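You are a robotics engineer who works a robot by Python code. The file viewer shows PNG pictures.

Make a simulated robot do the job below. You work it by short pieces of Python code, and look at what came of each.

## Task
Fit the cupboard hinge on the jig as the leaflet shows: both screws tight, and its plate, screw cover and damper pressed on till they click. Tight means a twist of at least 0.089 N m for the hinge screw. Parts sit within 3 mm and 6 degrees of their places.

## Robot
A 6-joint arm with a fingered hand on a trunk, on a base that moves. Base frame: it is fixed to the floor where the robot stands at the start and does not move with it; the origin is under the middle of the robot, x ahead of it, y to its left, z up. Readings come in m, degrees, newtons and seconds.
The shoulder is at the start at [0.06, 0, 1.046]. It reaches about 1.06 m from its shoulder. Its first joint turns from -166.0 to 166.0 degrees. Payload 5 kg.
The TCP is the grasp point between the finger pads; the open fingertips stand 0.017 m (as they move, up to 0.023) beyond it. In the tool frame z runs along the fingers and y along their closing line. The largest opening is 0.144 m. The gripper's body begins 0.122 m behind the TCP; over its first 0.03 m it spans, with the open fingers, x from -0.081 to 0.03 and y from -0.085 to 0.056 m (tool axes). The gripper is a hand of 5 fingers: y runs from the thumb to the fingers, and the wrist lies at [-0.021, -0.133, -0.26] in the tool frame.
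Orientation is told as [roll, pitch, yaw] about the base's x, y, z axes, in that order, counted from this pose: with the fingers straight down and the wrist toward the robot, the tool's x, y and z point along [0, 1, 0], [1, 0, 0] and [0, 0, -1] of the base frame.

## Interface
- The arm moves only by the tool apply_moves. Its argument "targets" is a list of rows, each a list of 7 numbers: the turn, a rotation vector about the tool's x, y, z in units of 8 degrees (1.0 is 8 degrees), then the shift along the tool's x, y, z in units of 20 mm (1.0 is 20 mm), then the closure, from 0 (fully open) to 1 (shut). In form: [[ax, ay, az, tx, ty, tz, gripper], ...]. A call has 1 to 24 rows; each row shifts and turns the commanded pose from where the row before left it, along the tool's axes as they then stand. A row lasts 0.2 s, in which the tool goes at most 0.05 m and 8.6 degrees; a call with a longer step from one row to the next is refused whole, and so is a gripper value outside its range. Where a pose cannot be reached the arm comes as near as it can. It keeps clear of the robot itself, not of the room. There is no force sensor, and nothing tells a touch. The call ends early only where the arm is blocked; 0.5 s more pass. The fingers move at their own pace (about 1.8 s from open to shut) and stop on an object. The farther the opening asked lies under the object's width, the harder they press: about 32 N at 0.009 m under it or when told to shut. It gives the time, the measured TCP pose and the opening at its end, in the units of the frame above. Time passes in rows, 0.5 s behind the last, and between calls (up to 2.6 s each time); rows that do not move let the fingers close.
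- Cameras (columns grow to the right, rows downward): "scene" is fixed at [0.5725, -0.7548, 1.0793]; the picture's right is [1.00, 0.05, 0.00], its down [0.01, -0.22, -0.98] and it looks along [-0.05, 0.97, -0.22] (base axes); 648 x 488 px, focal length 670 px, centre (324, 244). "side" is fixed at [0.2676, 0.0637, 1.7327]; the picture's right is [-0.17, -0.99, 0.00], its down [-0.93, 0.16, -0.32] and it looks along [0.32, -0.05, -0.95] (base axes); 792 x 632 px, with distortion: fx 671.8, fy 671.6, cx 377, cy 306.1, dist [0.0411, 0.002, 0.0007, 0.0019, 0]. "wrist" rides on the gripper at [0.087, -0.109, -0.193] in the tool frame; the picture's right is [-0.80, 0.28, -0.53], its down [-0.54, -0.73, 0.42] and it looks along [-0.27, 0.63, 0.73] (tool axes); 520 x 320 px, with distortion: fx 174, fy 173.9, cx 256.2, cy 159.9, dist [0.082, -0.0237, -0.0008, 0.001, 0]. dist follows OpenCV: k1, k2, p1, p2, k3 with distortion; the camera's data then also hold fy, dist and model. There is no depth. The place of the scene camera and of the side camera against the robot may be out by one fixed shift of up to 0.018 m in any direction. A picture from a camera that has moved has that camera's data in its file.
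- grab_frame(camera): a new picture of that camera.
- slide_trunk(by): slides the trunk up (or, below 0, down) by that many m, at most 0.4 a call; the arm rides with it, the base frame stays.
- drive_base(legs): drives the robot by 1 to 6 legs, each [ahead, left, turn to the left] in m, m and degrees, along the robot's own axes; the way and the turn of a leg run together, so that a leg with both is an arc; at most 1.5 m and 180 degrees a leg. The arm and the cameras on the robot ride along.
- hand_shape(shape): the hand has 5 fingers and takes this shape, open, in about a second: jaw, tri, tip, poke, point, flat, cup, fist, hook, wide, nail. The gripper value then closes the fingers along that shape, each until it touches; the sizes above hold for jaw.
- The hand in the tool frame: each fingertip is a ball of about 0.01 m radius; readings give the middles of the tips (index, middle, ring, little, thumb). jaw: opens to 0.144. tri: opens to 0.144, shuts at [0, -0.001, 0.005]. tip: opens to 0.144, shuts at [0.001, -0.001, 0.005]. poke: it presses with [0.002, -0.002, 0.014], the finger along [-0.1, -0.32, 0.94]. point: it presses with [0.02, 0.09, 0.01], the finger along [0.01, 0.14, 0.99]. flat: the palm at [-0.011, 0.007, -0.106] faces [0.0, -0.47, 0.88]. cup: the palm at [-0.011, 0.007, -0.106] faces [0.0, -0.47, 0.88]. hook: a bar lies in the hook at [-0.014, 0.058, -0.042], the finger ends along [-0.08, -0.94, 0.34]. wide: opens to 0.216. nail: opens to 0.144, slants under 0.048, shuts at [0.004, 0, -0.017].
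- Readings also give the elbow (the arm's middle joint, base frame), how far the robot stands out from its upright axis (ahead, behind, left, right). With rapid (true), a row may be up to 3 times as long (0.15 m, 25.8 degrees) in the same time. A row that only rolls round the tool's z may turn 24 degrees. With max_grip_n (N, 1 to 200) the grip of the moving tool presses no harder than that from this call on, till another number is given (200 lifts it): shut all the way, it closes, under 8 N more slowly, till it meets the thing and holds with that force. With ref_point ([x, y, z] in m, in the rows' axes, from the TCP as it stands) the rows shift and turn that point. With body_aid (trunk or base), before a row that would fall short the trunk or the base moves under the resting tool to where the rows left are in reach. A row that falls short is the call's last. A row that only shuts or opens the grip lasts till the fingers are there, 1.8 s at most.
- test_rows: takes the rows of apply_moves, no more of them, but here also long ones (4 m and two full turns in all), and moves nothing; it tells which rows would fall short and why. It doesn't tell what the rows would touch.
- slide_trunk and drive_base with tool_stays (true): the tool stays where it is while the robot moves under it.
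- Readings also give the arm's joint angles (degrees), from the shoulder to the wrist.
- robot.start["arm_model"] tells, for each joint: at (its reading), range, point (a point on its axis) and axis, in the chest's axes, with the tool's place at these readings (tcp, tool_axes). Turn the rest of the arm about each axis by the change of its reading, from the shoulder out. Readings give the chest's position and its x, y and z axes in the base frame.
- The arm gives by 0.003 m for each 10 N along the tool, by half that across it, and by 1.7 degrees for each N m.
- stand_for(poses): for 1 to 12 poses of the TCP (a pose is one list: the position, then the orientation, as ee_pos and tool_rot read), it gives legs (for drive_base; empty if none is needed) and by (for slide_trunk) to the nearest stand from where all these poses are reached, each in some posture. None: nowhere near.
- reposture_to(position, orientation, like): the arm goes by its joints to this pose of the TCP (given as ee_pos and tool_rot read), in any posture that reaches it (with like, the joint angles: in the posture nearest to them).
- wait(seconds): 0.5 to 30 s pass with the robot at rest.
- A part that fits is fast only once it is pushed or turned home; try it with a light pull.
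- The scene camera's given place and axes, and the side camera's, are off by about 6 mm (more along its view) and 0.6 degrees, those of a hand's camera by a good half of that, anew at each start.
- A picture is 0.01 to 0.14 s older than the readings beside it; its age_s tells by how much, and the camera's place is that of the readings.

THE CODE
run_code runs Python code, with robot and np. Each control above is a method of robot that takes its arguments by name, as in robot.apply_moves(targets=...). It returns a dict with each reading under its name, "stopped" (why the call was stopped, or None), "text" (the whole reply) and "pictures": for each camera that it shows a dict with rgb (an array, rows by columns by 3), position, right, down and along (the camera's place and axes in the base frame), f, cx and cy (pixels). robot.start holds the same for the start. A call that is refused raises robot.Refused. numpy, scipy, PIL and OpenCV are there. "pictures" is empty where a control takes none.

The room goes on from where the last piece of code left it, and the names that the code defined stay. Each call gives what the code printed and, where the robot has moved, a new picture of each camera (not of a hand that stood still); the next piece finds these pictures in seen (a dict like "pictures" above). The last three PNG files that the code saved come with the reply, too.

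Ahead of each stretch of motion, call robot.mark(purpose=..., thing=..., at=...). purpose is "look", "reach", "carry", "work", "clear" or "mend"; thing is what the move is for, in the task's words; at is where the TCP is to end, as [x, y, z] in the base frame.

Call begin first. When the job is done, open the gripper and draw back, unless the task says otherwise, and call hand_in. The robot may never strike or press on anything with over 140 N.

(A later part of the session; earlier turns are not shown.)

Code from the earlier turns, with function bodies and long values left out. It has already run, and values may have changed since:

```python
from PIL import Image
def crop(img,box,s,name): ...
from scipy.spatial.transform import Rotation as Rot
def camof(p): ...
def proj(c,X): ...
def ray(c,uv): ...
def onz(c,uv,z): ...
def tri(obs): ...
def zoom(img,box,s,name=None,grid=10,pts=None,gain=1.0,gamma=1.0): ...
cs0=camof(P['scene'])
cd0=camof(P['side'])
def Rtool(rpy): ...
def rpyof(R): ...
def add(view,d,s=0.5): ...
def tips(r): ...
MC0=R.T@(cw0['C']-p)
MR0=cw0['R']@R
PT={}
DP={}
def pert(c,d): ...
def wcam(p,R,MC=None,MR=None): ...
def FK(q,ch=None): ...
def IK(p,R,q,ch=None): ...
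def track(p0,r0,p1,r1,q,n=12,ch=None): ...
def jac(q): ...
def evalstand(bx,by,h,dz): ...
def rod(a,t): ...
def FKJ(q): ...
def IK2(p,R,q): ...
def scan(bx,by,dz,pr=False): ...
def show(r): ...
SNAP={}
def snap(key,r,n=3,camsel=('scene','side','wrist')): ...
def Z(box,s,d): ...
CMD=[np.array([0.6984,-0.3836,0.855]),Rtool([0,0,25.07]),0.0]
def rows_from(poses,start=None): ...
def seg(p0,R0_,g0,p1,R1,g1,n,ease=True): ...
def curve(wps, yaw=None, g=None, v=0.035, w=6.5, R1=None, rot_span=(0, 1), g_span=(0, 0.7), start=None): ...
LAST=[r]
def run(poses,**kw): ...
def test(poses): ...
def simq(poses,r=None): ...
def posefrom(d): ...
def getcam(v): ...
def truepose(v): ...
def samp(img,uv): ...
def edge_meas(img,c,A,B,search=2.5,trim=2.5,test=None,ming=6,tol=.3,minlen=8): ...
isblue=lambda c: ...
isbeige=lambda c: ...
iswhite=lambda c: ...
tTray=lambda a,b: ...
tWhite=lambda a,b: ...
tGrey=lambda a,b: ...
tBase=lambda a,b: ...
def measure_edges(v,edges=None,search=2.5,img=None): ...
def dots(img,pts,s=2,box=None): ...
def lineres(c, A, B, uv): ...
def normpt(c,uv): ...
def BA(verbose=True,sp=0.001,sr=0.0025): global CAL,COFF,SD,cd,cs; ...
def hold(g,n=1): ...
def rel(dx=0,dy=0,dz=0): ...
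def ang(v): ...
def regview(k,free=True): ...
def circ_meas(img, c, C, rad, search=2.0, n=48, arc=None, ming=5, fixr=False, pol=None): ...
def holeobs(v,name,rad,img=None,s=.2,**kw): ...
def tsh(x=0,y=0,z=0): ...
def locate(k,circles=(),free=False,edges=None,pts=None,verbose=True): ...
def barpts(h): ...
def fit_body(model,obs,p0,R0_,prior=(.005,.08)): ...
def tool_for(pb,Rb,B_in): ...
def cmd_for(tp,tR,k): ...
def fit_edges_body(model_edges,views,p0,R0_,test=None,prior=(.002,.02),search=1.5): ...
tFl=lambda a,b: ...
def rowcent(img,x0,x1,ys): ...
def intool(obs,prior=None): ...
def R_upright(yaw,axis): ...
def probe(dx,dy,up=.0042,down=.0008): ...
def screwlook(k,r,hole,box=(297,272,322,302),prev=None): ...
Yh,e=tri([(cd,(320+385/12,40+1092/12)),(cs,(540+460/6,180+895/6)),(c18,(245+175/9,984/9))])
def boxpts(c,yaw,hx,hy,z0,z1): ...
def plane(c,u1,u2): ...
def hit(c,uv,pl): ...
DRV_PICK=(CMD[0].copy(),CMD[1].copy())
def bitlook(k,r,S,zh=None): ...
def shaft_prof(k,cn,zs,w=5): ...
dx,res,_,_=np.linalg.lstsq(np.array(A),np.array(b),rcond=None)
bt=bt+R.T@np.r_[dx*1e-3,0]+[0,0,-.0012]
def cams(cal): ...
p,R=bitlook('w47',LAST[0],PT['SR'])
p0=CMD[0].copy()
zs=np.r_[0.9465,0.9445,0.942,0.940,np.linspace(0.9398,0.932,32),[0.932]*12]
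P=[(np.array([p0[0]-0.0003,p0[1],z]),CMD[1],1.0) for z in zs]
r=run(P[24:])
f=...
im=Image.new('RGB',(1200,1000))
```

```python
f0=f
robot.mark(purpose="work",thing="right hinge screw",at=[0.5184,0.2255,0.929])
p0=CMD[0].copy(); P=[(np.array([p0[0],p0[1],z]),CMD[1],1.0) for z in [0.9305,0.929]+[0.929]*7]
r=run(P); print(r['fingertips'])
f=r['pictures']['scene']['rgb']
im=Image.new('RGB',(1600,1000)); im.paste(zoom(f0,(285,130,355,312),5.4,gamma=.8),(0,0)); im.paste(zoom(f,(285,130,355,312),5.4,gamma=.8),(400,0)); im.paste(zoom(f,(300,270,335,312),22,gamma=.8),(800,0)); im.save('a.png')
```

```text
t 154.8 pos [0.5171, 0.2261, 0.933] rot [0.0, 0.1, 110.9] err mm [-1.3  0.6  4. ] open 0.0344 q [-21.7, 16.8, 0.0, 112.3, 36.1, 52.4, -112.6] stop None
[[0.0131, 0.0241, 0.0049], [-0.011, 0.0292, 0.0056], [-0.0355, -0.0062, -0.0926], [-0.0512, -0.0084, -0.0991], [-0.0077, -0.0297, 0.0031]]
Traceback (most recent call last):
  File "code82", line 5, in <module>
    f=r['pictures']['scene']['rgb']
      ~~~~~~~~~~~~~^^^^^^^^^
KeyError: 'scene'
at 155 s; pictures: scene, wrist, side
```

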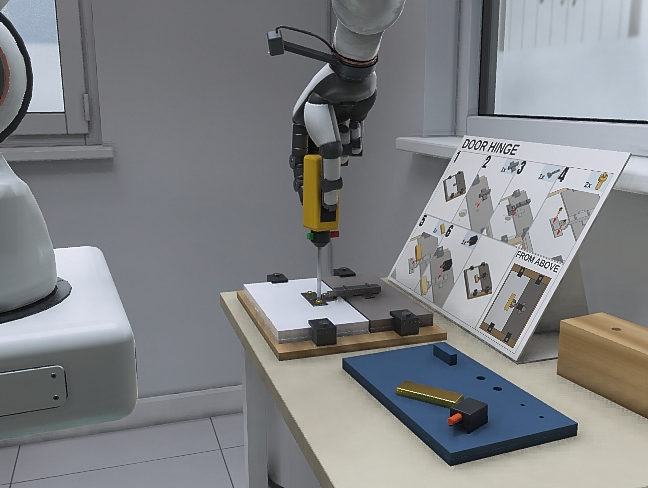

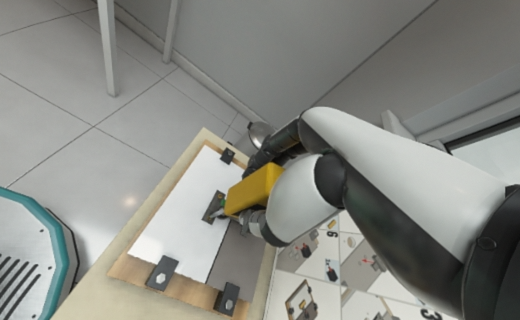

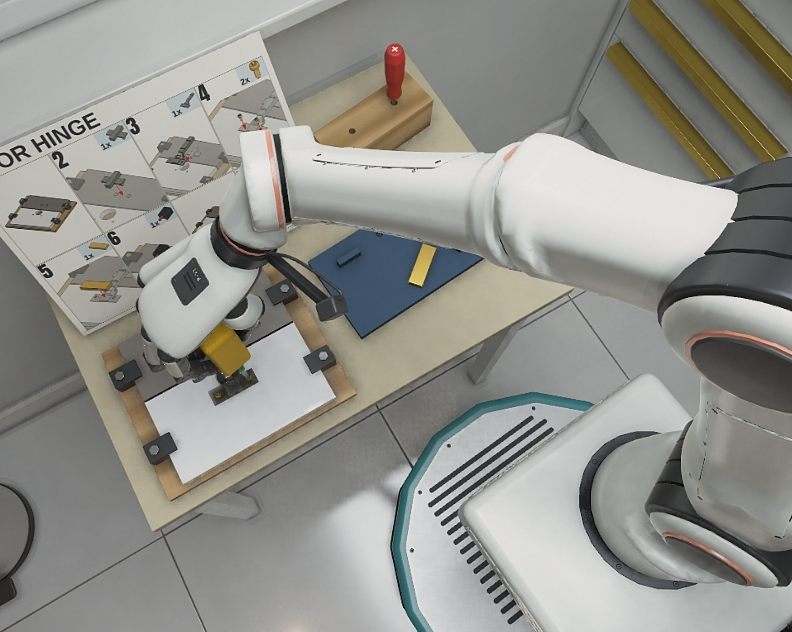

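```python
f=seen['scene']['rgb']; g_=robot.grab_frame(camera='scene'); f2=g_['pictures']['scene']['rgb']; print({k:v for k,v in g_.items() if k!='pictures'})
im=Image.new('RGB',(1560,1000))
for i,x in enumerate((f0,f,f2)):
    im.paste(zoom(x,(285,190,355,260),7,gamma=.8),(520*i,0)); im.paste(zoom(x,(304,284,330,309),20,gamma=.8),(520*i,500))
im.save('a.png')
```

```text
{'stopped': None, 'text': 'taken', 'taken': ''}
at 157 s; pictures: a.png
```

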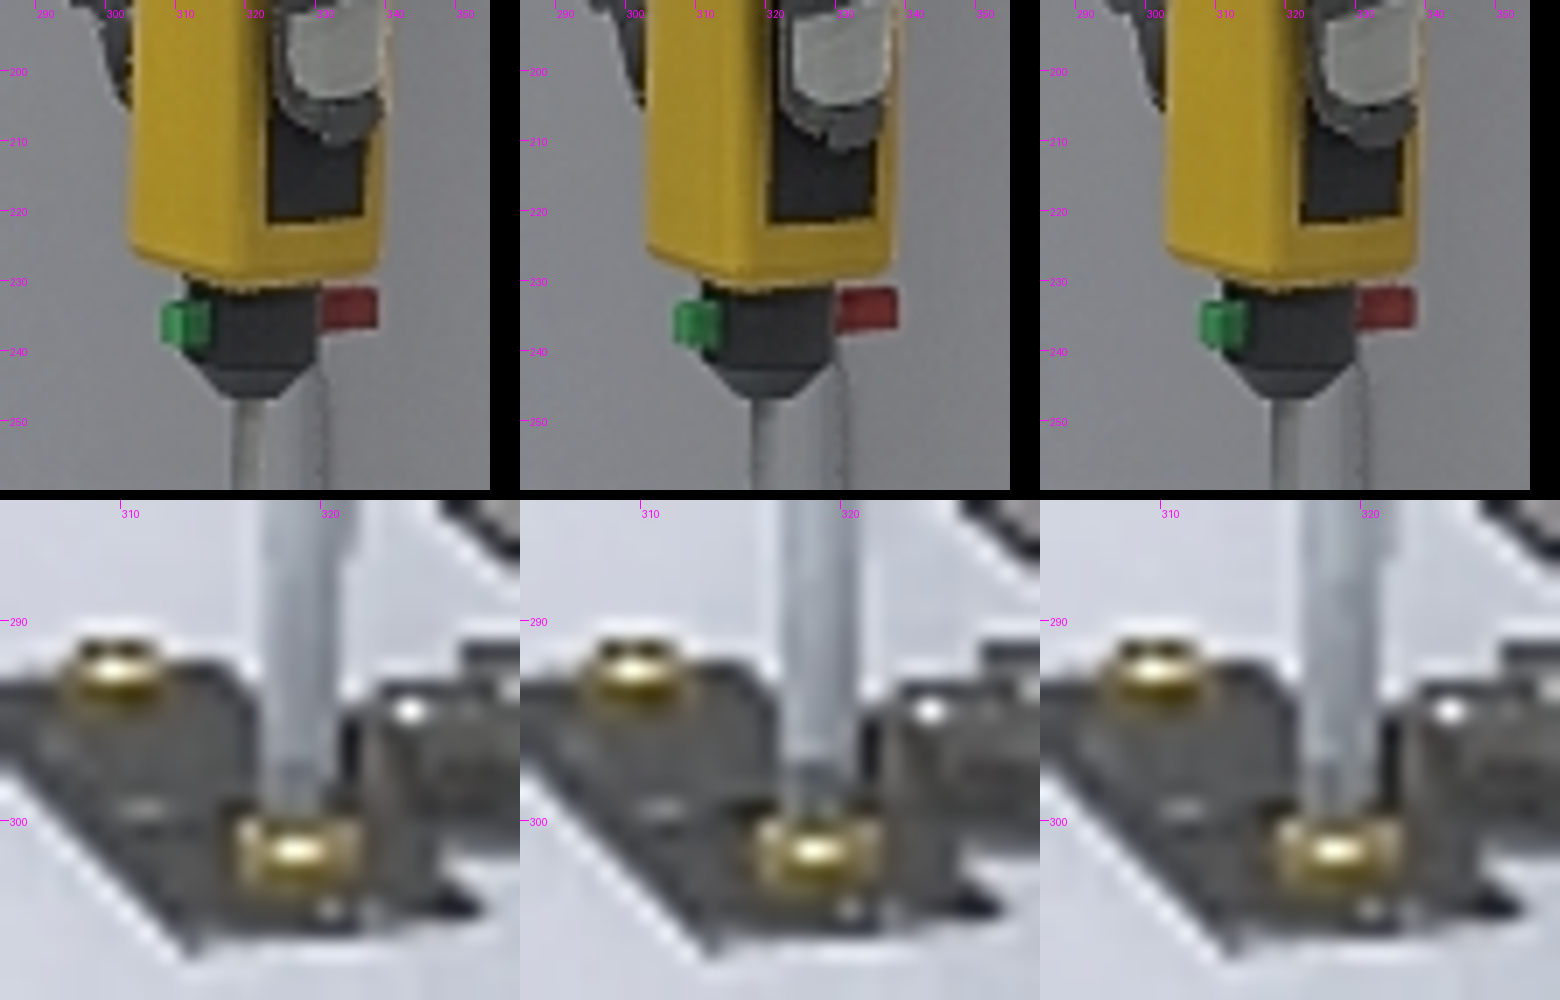

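```python
print(DRV_PICK, Yh)
bt[2]=0.1605
Rp=Rtool([0,0,114]); tgt=np.array(Yh)+[0,0,0.012]-Rp@bt; print(tgt)
p0=CMD[0].copy()
P=curve([[p0[0],p0[1],0.955]],v=0.009)
P+=curve([[p0[0],p0[1],0.997],[0.72,0.02,0.999],[tgt[0]-.02,tgt[1],0.999],tgt],yaw=114,v=0.032,start=P[-1])
print(len(P)); 
robot.mark(purpose="carry",thing="cordless driver back to its block",at=list(np.round(tgt,4)))
r=run(P); print(r['fingertips'])
d=snap('w48',r)
```

```text
(array([0.8795, 0.0137, 0.911 ]), array([[-0.8771, -0.4802, -0.    ],
       [-0.4802,  0.8771,  0.    ],
       [ 0.    , -0.    , -1.    ]])) [0.8776 0.0138 0.8104]
[0.8774 0.0158 0.9829]
18
t 162.5 pos [0.8772, 0.0173, 0.9806] rot [0.1, 0.0, 113.8] err mm [-0.2  1.5 -2.3] open 0.0329 q [13.3, 51.1, 0.0, 50.6, 2.4, 106.2, -140.2] stop None
[[0.0115, 0.0226, 0.005], [-0.0124, 0.0291, 0.0064], [-0.0355, -0.0062, -0.0926], [-0.0512, -0.0084, -0.0991], [-0.0092, -0.0299, 0.004]]
at 163 s; pictures: scene, wrist, side
```

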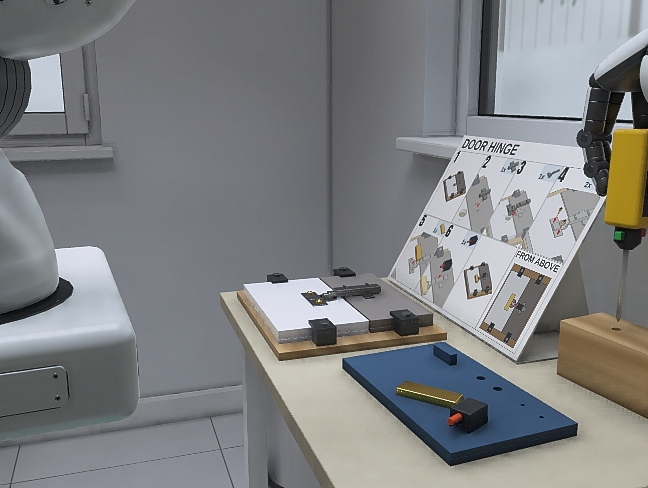

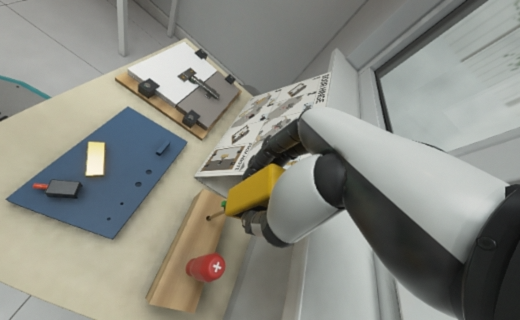

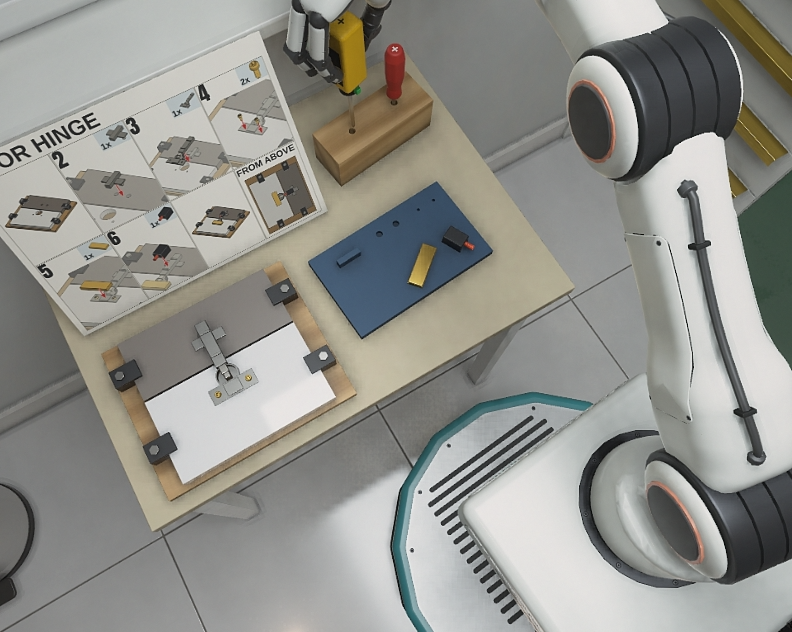

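```python
def holelook(k):
    d=SNAP[k]; regview(k,True); DP[k]=np.zeros(6); p,R=truepose(k); t=p+R@bt; print('model tip-hole',((t-Yh)*1e3).round(1))
    pts=np.array([t,p+R@(bt-[0,0,.03]),Yh]); im=Image.new('RGB',(1560,1000))
    for i,(cn,c) in enumerate((('scene',cs),('side',cd),('wrist',getcam(k)))):
        u=proj(c,np.array(Yh)).round().astype(int); box=(u[0]-13,u[1]-38,u[0]+13,u[1]+12) if cn!='wrist' else (u[0]-8,u[1]-25,u[0]+18,u[1]+25)
        im.paste(zoom(d[cn],box,20,gamma=.75,pts=proj(c,pts)),(520*i,0))
    im.save('a.png')
holelook('w48')
```

```text
model tip-hole [-0.5  1.4  9.7]
at 163 s; pictures: a.png
```

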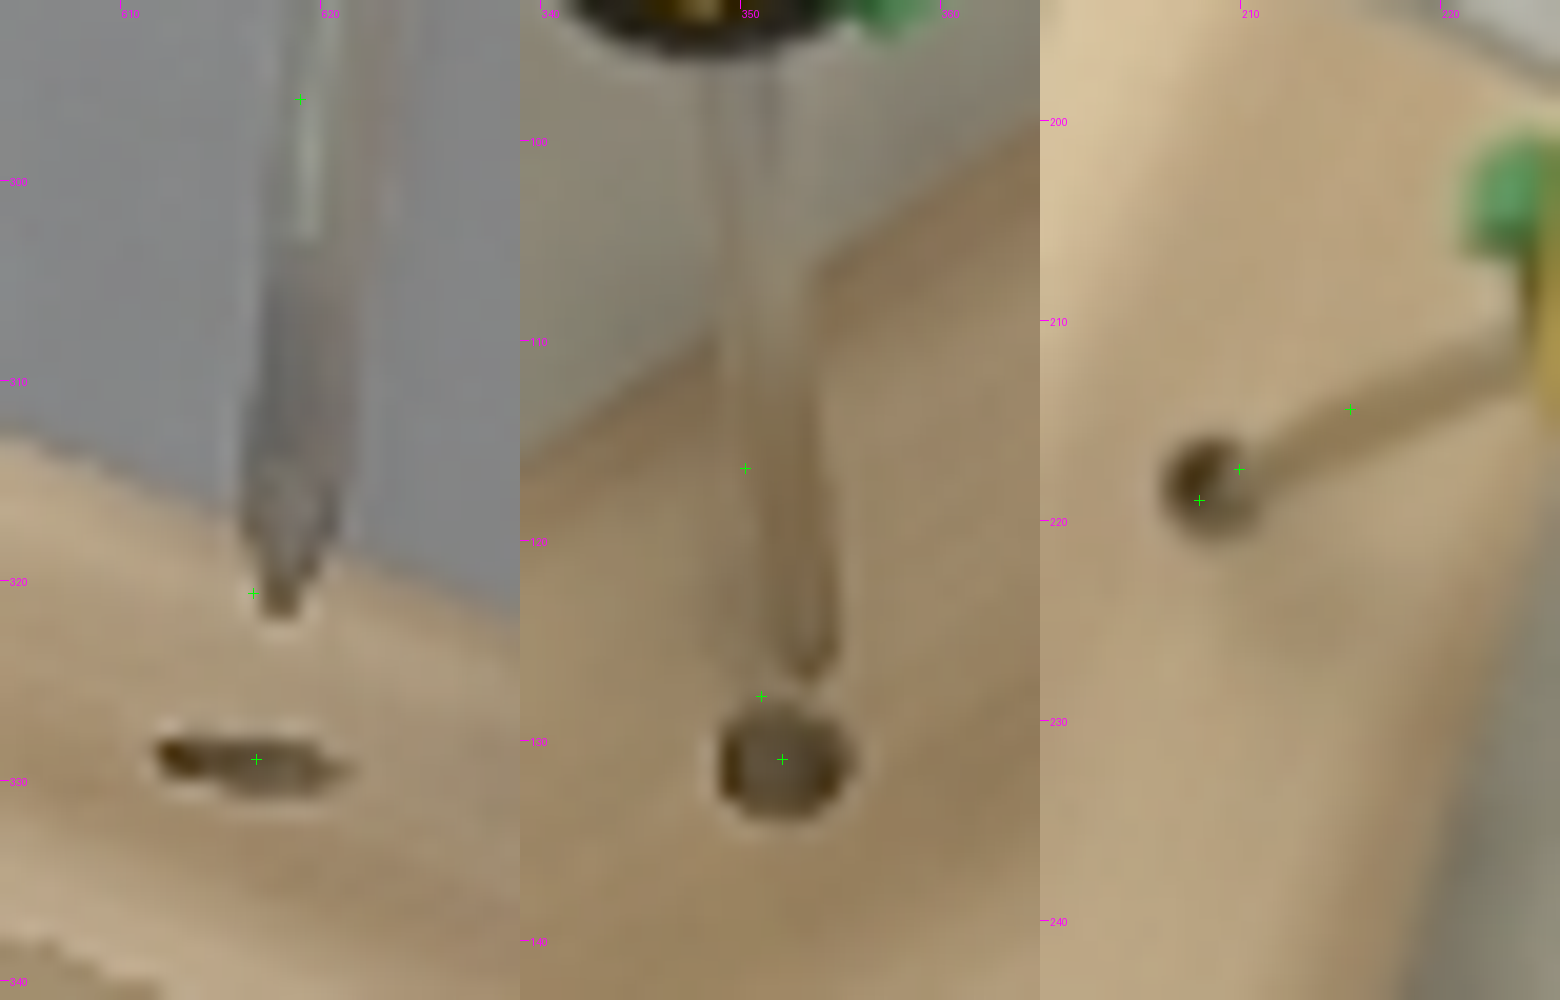

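```python
cw_=getcam('w48'); d=SNAP['w48']
T_=tri([(cs,(618.0,322.0)),(cd,(353.5,127.3)),(cw_,(209.3,218.3))]); H_=tri([(cs,(616.6,329.3)),(cd,(352.2,131.2)),(cw_,(208.6,218.4))])
print(T_,H_,(T_[0]-H_[0])*1e3)
T2=tri([(cs,(618.0,322.0)),(cd,(353.5,127.3))]); H2=tri([(cs,(616.6,329.3)),(cd,(352.2,131.2))]); print((T2[0]-H2[0])*1e3)
V=np.array([T2[0]+[0,0,z] for z in (0,.02,.04,.06,.08,.1)])
im=Image.new('RGB',(1500,1000))
im.paste(zoom(d['scene'],(598,225,648,325),10,gamma=.7,pts=proj(cs,V)),(0,0)); im.paste(zoom(d['side'],(325,45,375,145),10,gamma=.7,pts=proj(cd,V)),(500,0)); im.paste(zoom(d['wrist'],(200,170,250,270),10,gamma=.7,pts=proj(cw_,V)),(1000,0)); im.save('a.png')
print(proj(cs,V).round(1),proj(cd,V).round(1))
```

```text
(array([0.8774, 0.012 , 0.82  ]), [array([-0.0491, -0.3759]), array([-0.5213,  0.087 ]), array([-0.4383,  0.3851])]) (array([0.8775, 0.0145, 0.8101]), [array([-0.1333, -0.3082]), array([-0.5227, -0.0116]), array([-0.4377,  0.3602])]) [-0.0645 -2.4415  9.8899]
[-0.0336 -2.4373  9.8679]
[[618.1 321.9]
 [619.7 305.5]
 [621.2 288.8]
 [622.8 271.9]
 [624.4 254.9]
 [626.  237.6]] [[353.5 127.4]
 [353.  119.9]
 [352.5 112.1]
 [352.  104. ]
 [351.5  95.6]
 [351.   86.8]]
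at 163 s; pictures: a.png
```

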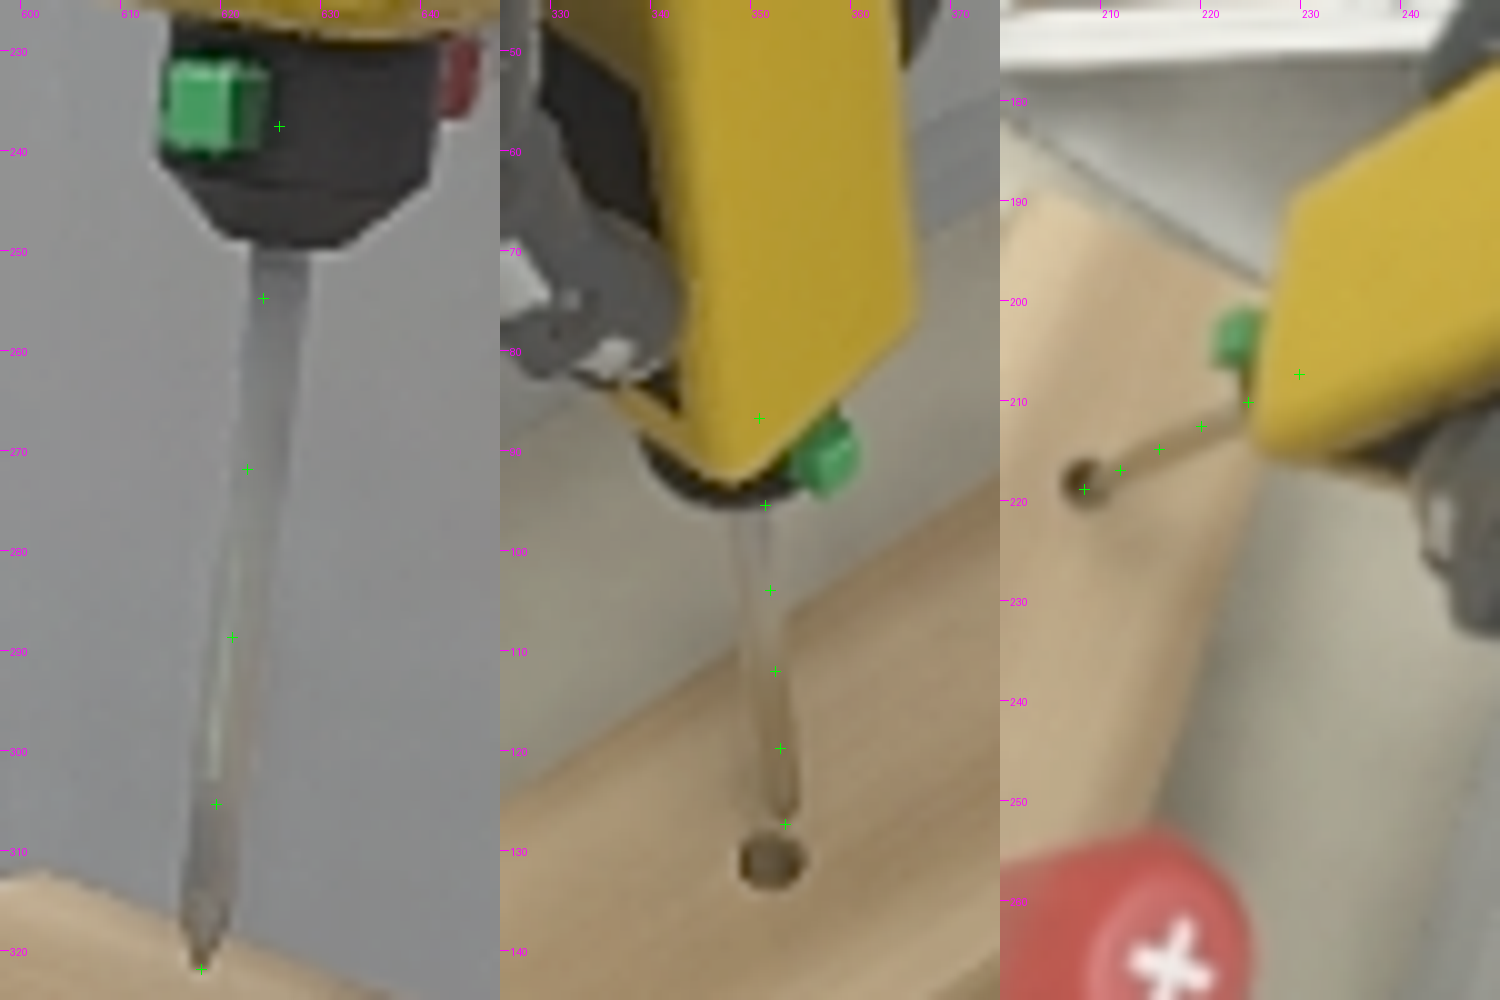

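```python
f00=robot.start['pictures']['scene']['rgb']
V=np.array([H2[0]+[0,0,z] for z in (0,.01,.02,.03,.04,.05)])
im=Image.new('RGB',(1000,1100)); im.paste(zoom(f00,(598,225,648,335),10,gamma=.7,pts=proj(cs,V)),(0,0)); im.paste(zoom(d['scene'],(598,225,648,335),10,gamma=.7),(500,0)); im.save('a.png'); print(proj(cs,V).round(1))
```

```text
[[616.6 329.3]
 [617.4 321.1]
 [618.1 312.9]
 [618.9 304.7]
 [619.7 296.4]
 [620.4 288.1]]
at 163 s; pictures: a.png
```

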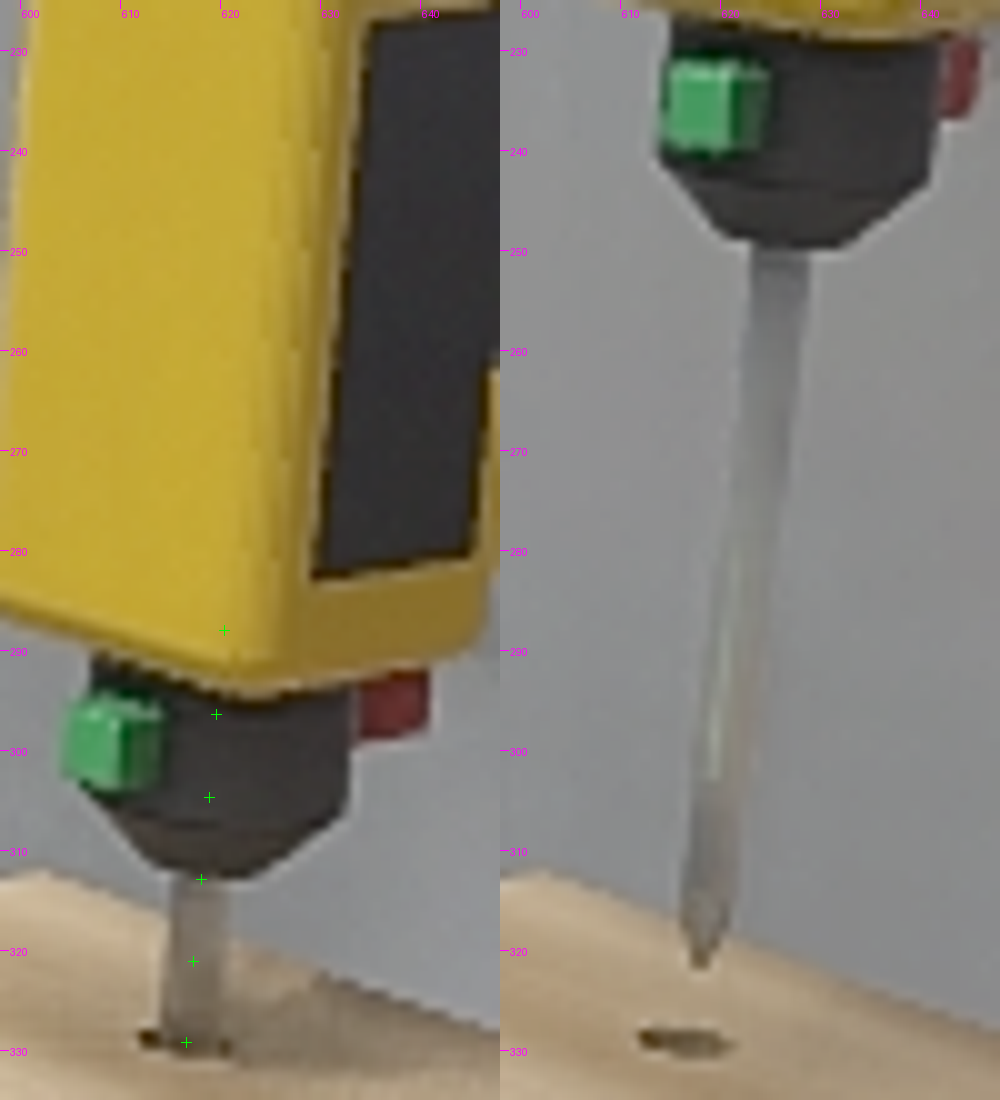

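```python
tip0=CMD[0]+CMD[1]@bt; Q=Rot.from_rotvec([0.023,-0.025,0]).as_matrix(); R1=Q@CMD[1]
def at_tip(t,R_): return np.array(t)-R_@bt
t1=tip0+[0.0001,0.0024,-0.004]
Rh=Rot.from_rotvec([0.0115,-0.0125,0]).as_matrix()@CMD[1]
P=[(at_tip(tip0+[0,0.0012,-0.001],Rh),Rh,1.0),(at_tip(t1+[0,0,.001],R1),R1,1.0)]+[(at_tip(t1+[0,0,-z],R1),R1,1.0) for z in (0.001,0.004,0.008,0.013)]
robot.mark(purpose="carry",thing="cordless driver into its hole",at=list(np.round(P[-1][0]+[0,0,-0.056],4)))
r=run(P); snap('w49',r); holelook('w49')
```

```text
t 164.2 pos [0.8726, 0.0144, 0.9631] rot [-1.5, -0.8, 113.9] err mm [-0.9 -0.1 -2.7] open 0.0329 q [13.7, 49.2, 0.0, 56.5, 6.2, 100.9, -141.6] stop None
model tip-hole [-1.9  2.3 -7.7]
at 164 s; pictures: scene, wrist, side, a.png
```

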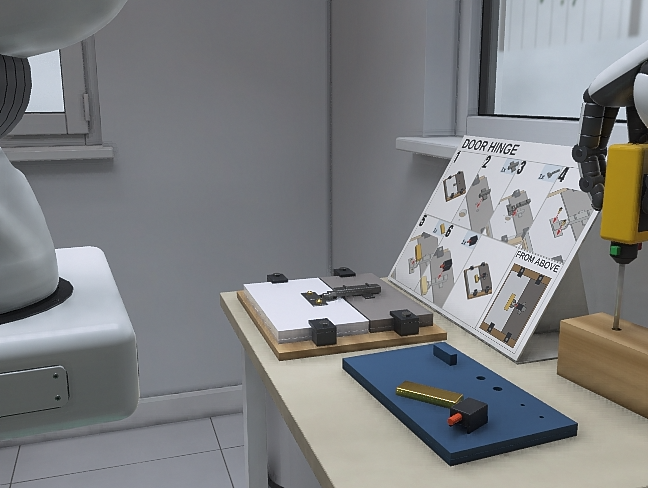

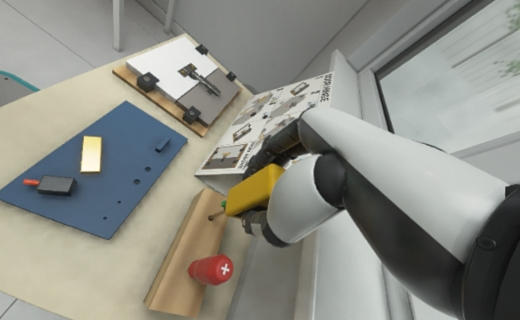

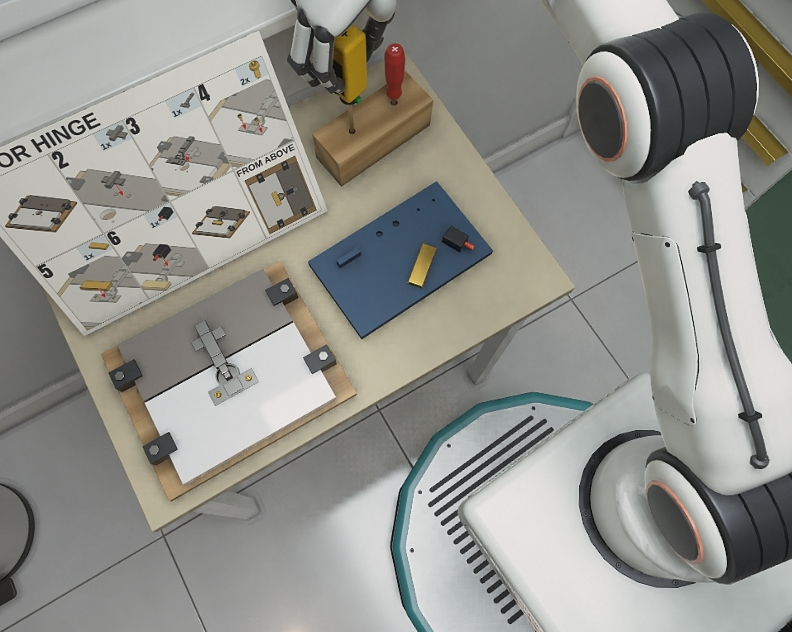

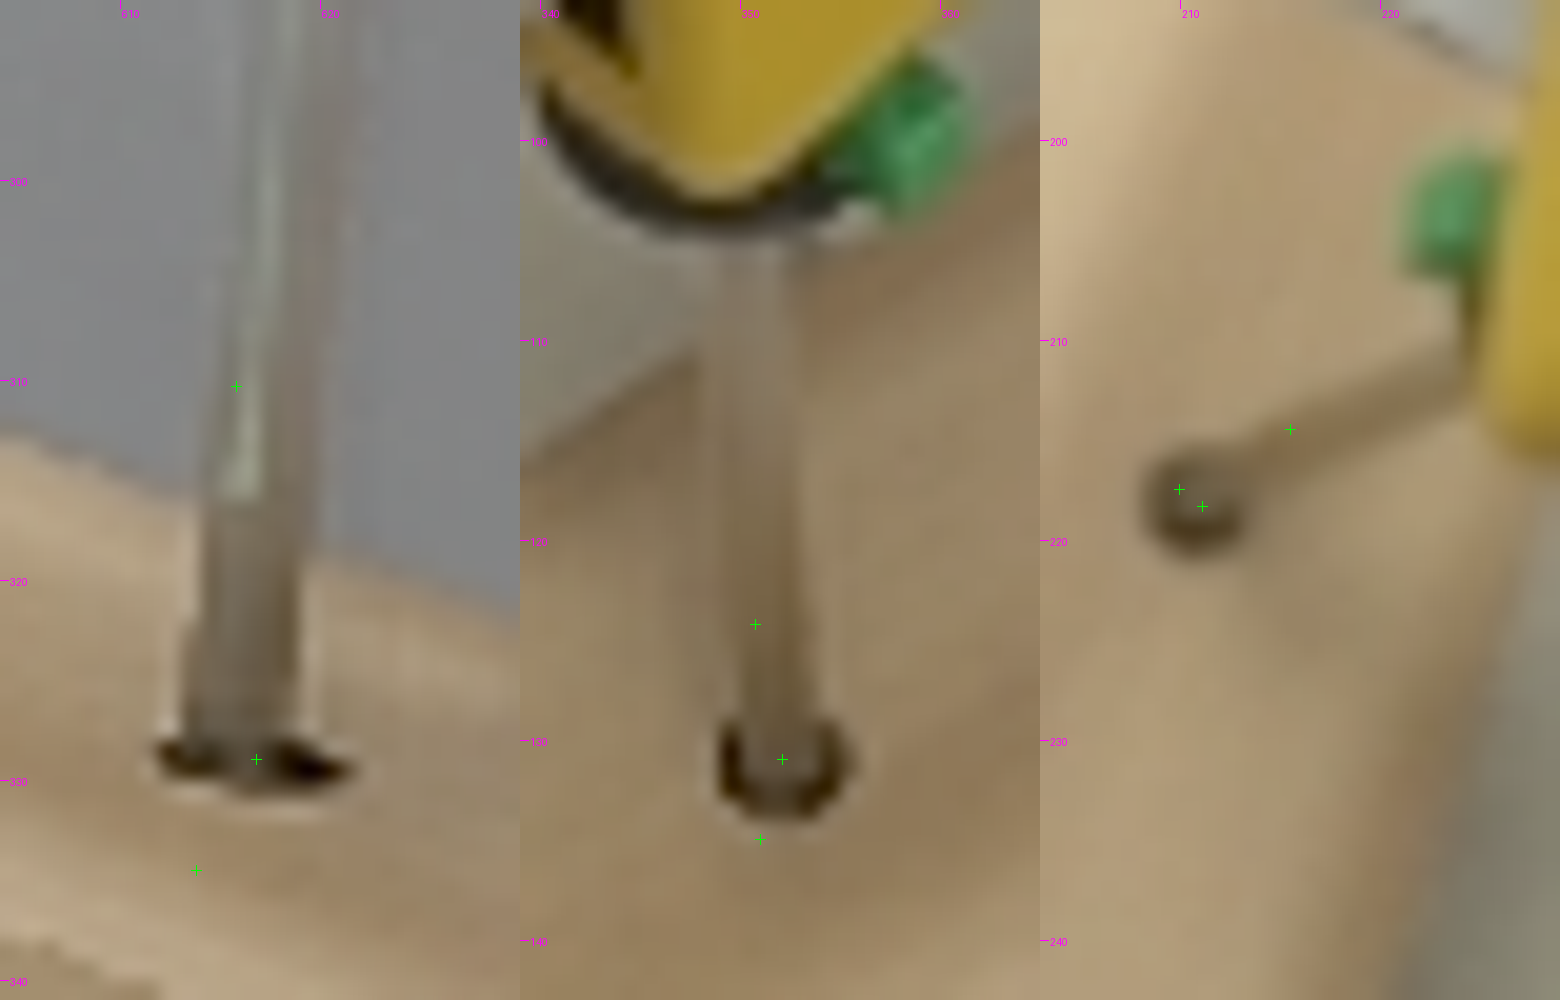

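```python
P=curve([rel(0.0007,0,-0.0555)],v=0.009)
r=run(P)
robot.mark(purpose="clear",thing="cordless driver",at=list(np.round(CMD[0],4)))
r=run(hold(0.58,1)+hold(0.58,1)); print(r['fingertips'])
```

```text
t 166.1 pos [0.8726, 0.0143, 0.9092] rot [-1.7, -0.6, 114.0] err mm [-1.6 -0.2 -1.1] open 0.0332 q [13.6, 51.9, 0.0, 59.7, 9.4, 94.5, -142.4] stop None
t 168.0 pos [0.8726, 0.0143, 0.9088] rot [-1.9, -0.6, 113.9] err mm [-1.6 -0.2 -1.5] open 0.0612 q [13.7, 51.8, 0.0, 59.8, 9.5, 94.3, -142.5] stop None
[[0.0121, 0.0403, 0.005], [-0.0125, 0.0417, 0.0049], [-0.0353, -0.0097, -0.0771], [-0.0517, -0.0124, -0.0884], [-0.0011, -0.0418, 0.004]]
at 168 s; pictures: scene, wrist, side
```

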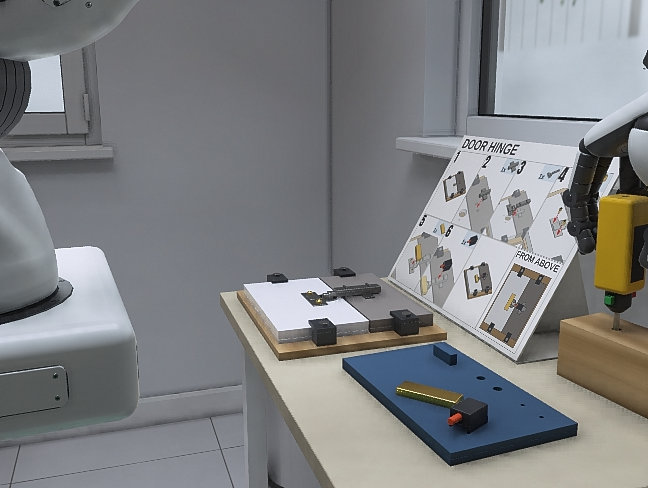

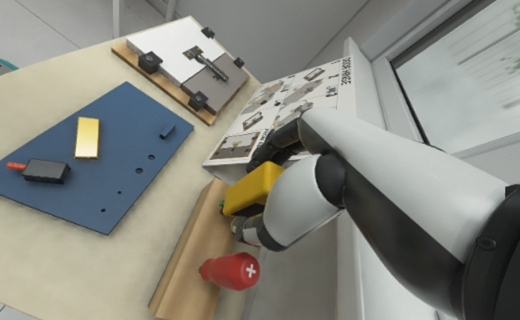

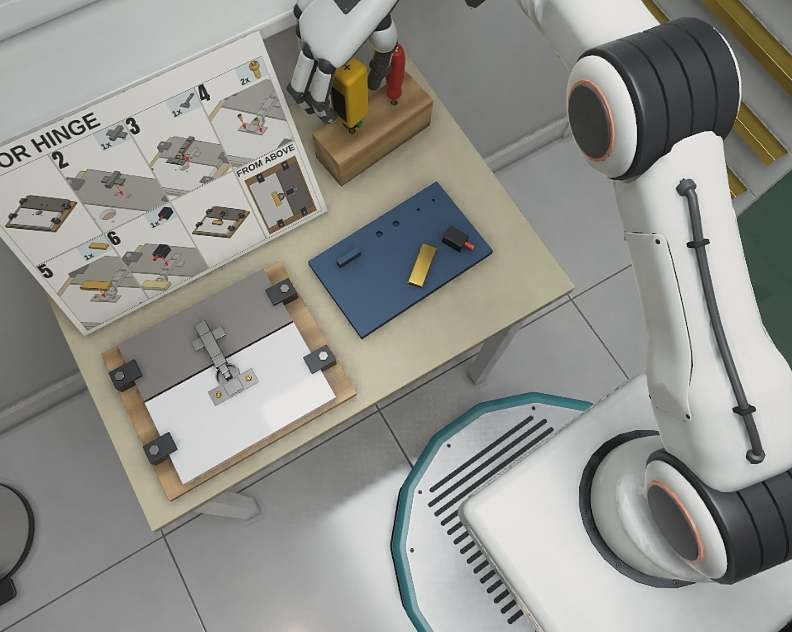

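```python
d=snap('w50',r,n=7)
zoom(d['side'],(185,310,275,415),12,'a.png',gamma=.9)
zoom(d['scene'],(295,275,390,315),16,'b.png',gamma=.7)
im=Image.new('RGB',(1600,1300)); im.paste(zoom(d['side'],(30,205,190,335),10,gamma=1.0),(0,0)); im.save('c.png')
print({k:np.round(v,4) for k,v in PT.items()}); print(list(SNAP.keys()))
```

```text
{'BFR': array([0.7012, 0.1579, 0.7508]), 'BNL': array([0.3686, 0.3514, 0.7507]), 'BNR': array([0.4741, 0.0715, 0.7508]), 'GFL': array([0.6001, 0.4089, 0.7709]), 'GFR': array([0.6845, 0.1836, 0.7709]), 'KFL': array([0.8825, 0.0763, 0.8103]), 'KNL': array([0.8212, 0.0423, 0.8103]), 'KNLb': array([0.8213, 0.0423, 0.7414]), 'KNR': array([ 0.9118, -0.1229,  0.8103]), 'PL': array([0.5806, 0.2899, 0.7709]), 'PR': array([0.5918, 0.2599, 0.7709]), 'Rhole': array([ 0.9182, -0.0603,  0.8103]), 'Rtop': array([ 0.9175, -0.0589,  0.9363]), 'SL': array([0.4998, 0.2681, 0.7709]), 'SR': array([0.5168, 0.2228, 0.7709]), 'TFL': array([0.6922, 0.1149, 0.7538]), 'TFR': array([ 0.7979, -0.1117,  0.7538]), 'TNL': array([0.5562, 0.0515, 0.7538]), 'TNR': array([ 0.6619, -0.1752,  0.7538]), 'WFL': array([0.5067, 0.3732, 0.7709]), 'WFR': array([0.5912, 0.1482, 0.7709]), 'WNL': array([0.3846, 0.3273, 0.7709]), 'WNR': array([0.4691, 0.1023, 0.7709]), 'Yhole': array([0.8777, 0.014 , 0.8103]), 'Ytop': array([0.8782, 0.0145, 0.9668]), 'aFL': array([0.6944, 0.0642, 0.7783]), 'aFR': array([0.7014, 0.0497, 0.7783]), 'aNL': array([0.628 , 0.0332, 0.7783]), 'aNR': array([0.6351, 0.0182, 0.7783]), 'c1': array([ 0.6893, -0.0676,  0.7627]), 'c2': array([ 0.678 , -0.0871,  0.7627]), 'c3': array([ 0.6184, -0.053 ,  0.7627]), 'c4': array([ 0.6297, -0.033 ,  0.7627]), 'cup': array([0.5271, 0.2525, 0.7709]), 'd1': array([ 0.7079, -0.1132,  0.7742]), 'd2': array([ 0.6853, -0.1367,  0.7742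]), 'd3': array([ 0.6692, -0.1209,  0.7742]), 'd4': array([ 0.6918, -0.0976,  0.7742]), 'hFL': array([0.5963, 0.0479, 0.7673]), 'hFR': array([ 0.6257, -0.0155,  0.7673]), 'hHL': array([0.5899, 0.0332, 0.7673]), 'hHR': array([ 0.6103, -0.0103,  0.7673]), 'hNL': array([0.575 , 0.0381, 0.7673]), 'hNR': array([ 0.6045, -0.0255,  0.7672]), 'pFL': array([ 0.7437, -0.0041,  0.7659]), 'pFR': array([ 0.7482, -0.0139,  0.7659]), 'pNL': array([ 0.7043, -0.0226,  0.7659]), 'pNR': array([ 0.7093, -0.0322,  0.7659]), 's1': array([ 0.7518, -0.0724,  0.7622]), 's2': array([ 0.7645, -0.0996,  0.7622]), 'wLF': array([0.7225, 0.0073, 0.7596]), 'wLN': array([0.7091, 0.0005, 0.7596]), 'wRF': array([ 0.7438, -0.0371,  0.7596]), 'wRN': array([ 0.7295, -0.0434,  0.7596]), 'qL': array([ 0.7199, -0.0034,  0.7538]), 'qR': array([ 0.7334, -0.0325,  0.7538]), 'fFL': array([0.5072, 0.2823, 0.7732]), 'fNL': array([0.4851, 0.274 , 0.7723]), 'fNR': array([0.51  , 0.2085, 0.7718]), 'fFR': array([0.532 , 0.2169, 0.7727]), 'fFL2': array([0.5132, 0.2664, 0.7731]), 'fFR2': array([0.526 , 0.2328, 0.7728])}
['w1', 'w2', 'w3', 'w4', 'w5', 'w6', 'w7', 'w8', 'w9', 'w10', 'w11', 'w12', 'w13', 'w14', 'w15', 'w16', 'w17', 'w18', 'w19', 'w20', 'w21', 'w22', 'w23', 'w24', 'w25', 'w26', 'w27', 'w28', 'w29', 'w30', 'w31', 'w32', 'w33', 'w34', 'w35', 'w36', 'w37', 'w38', 'w39', 'w40', 'w41', 'w42', 'w43', 'w44', 'w45', 'w46', 'w47', 'w48', 'w49', 'w50']
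at 168 s; pictures: a.png, b.png, c.png
```

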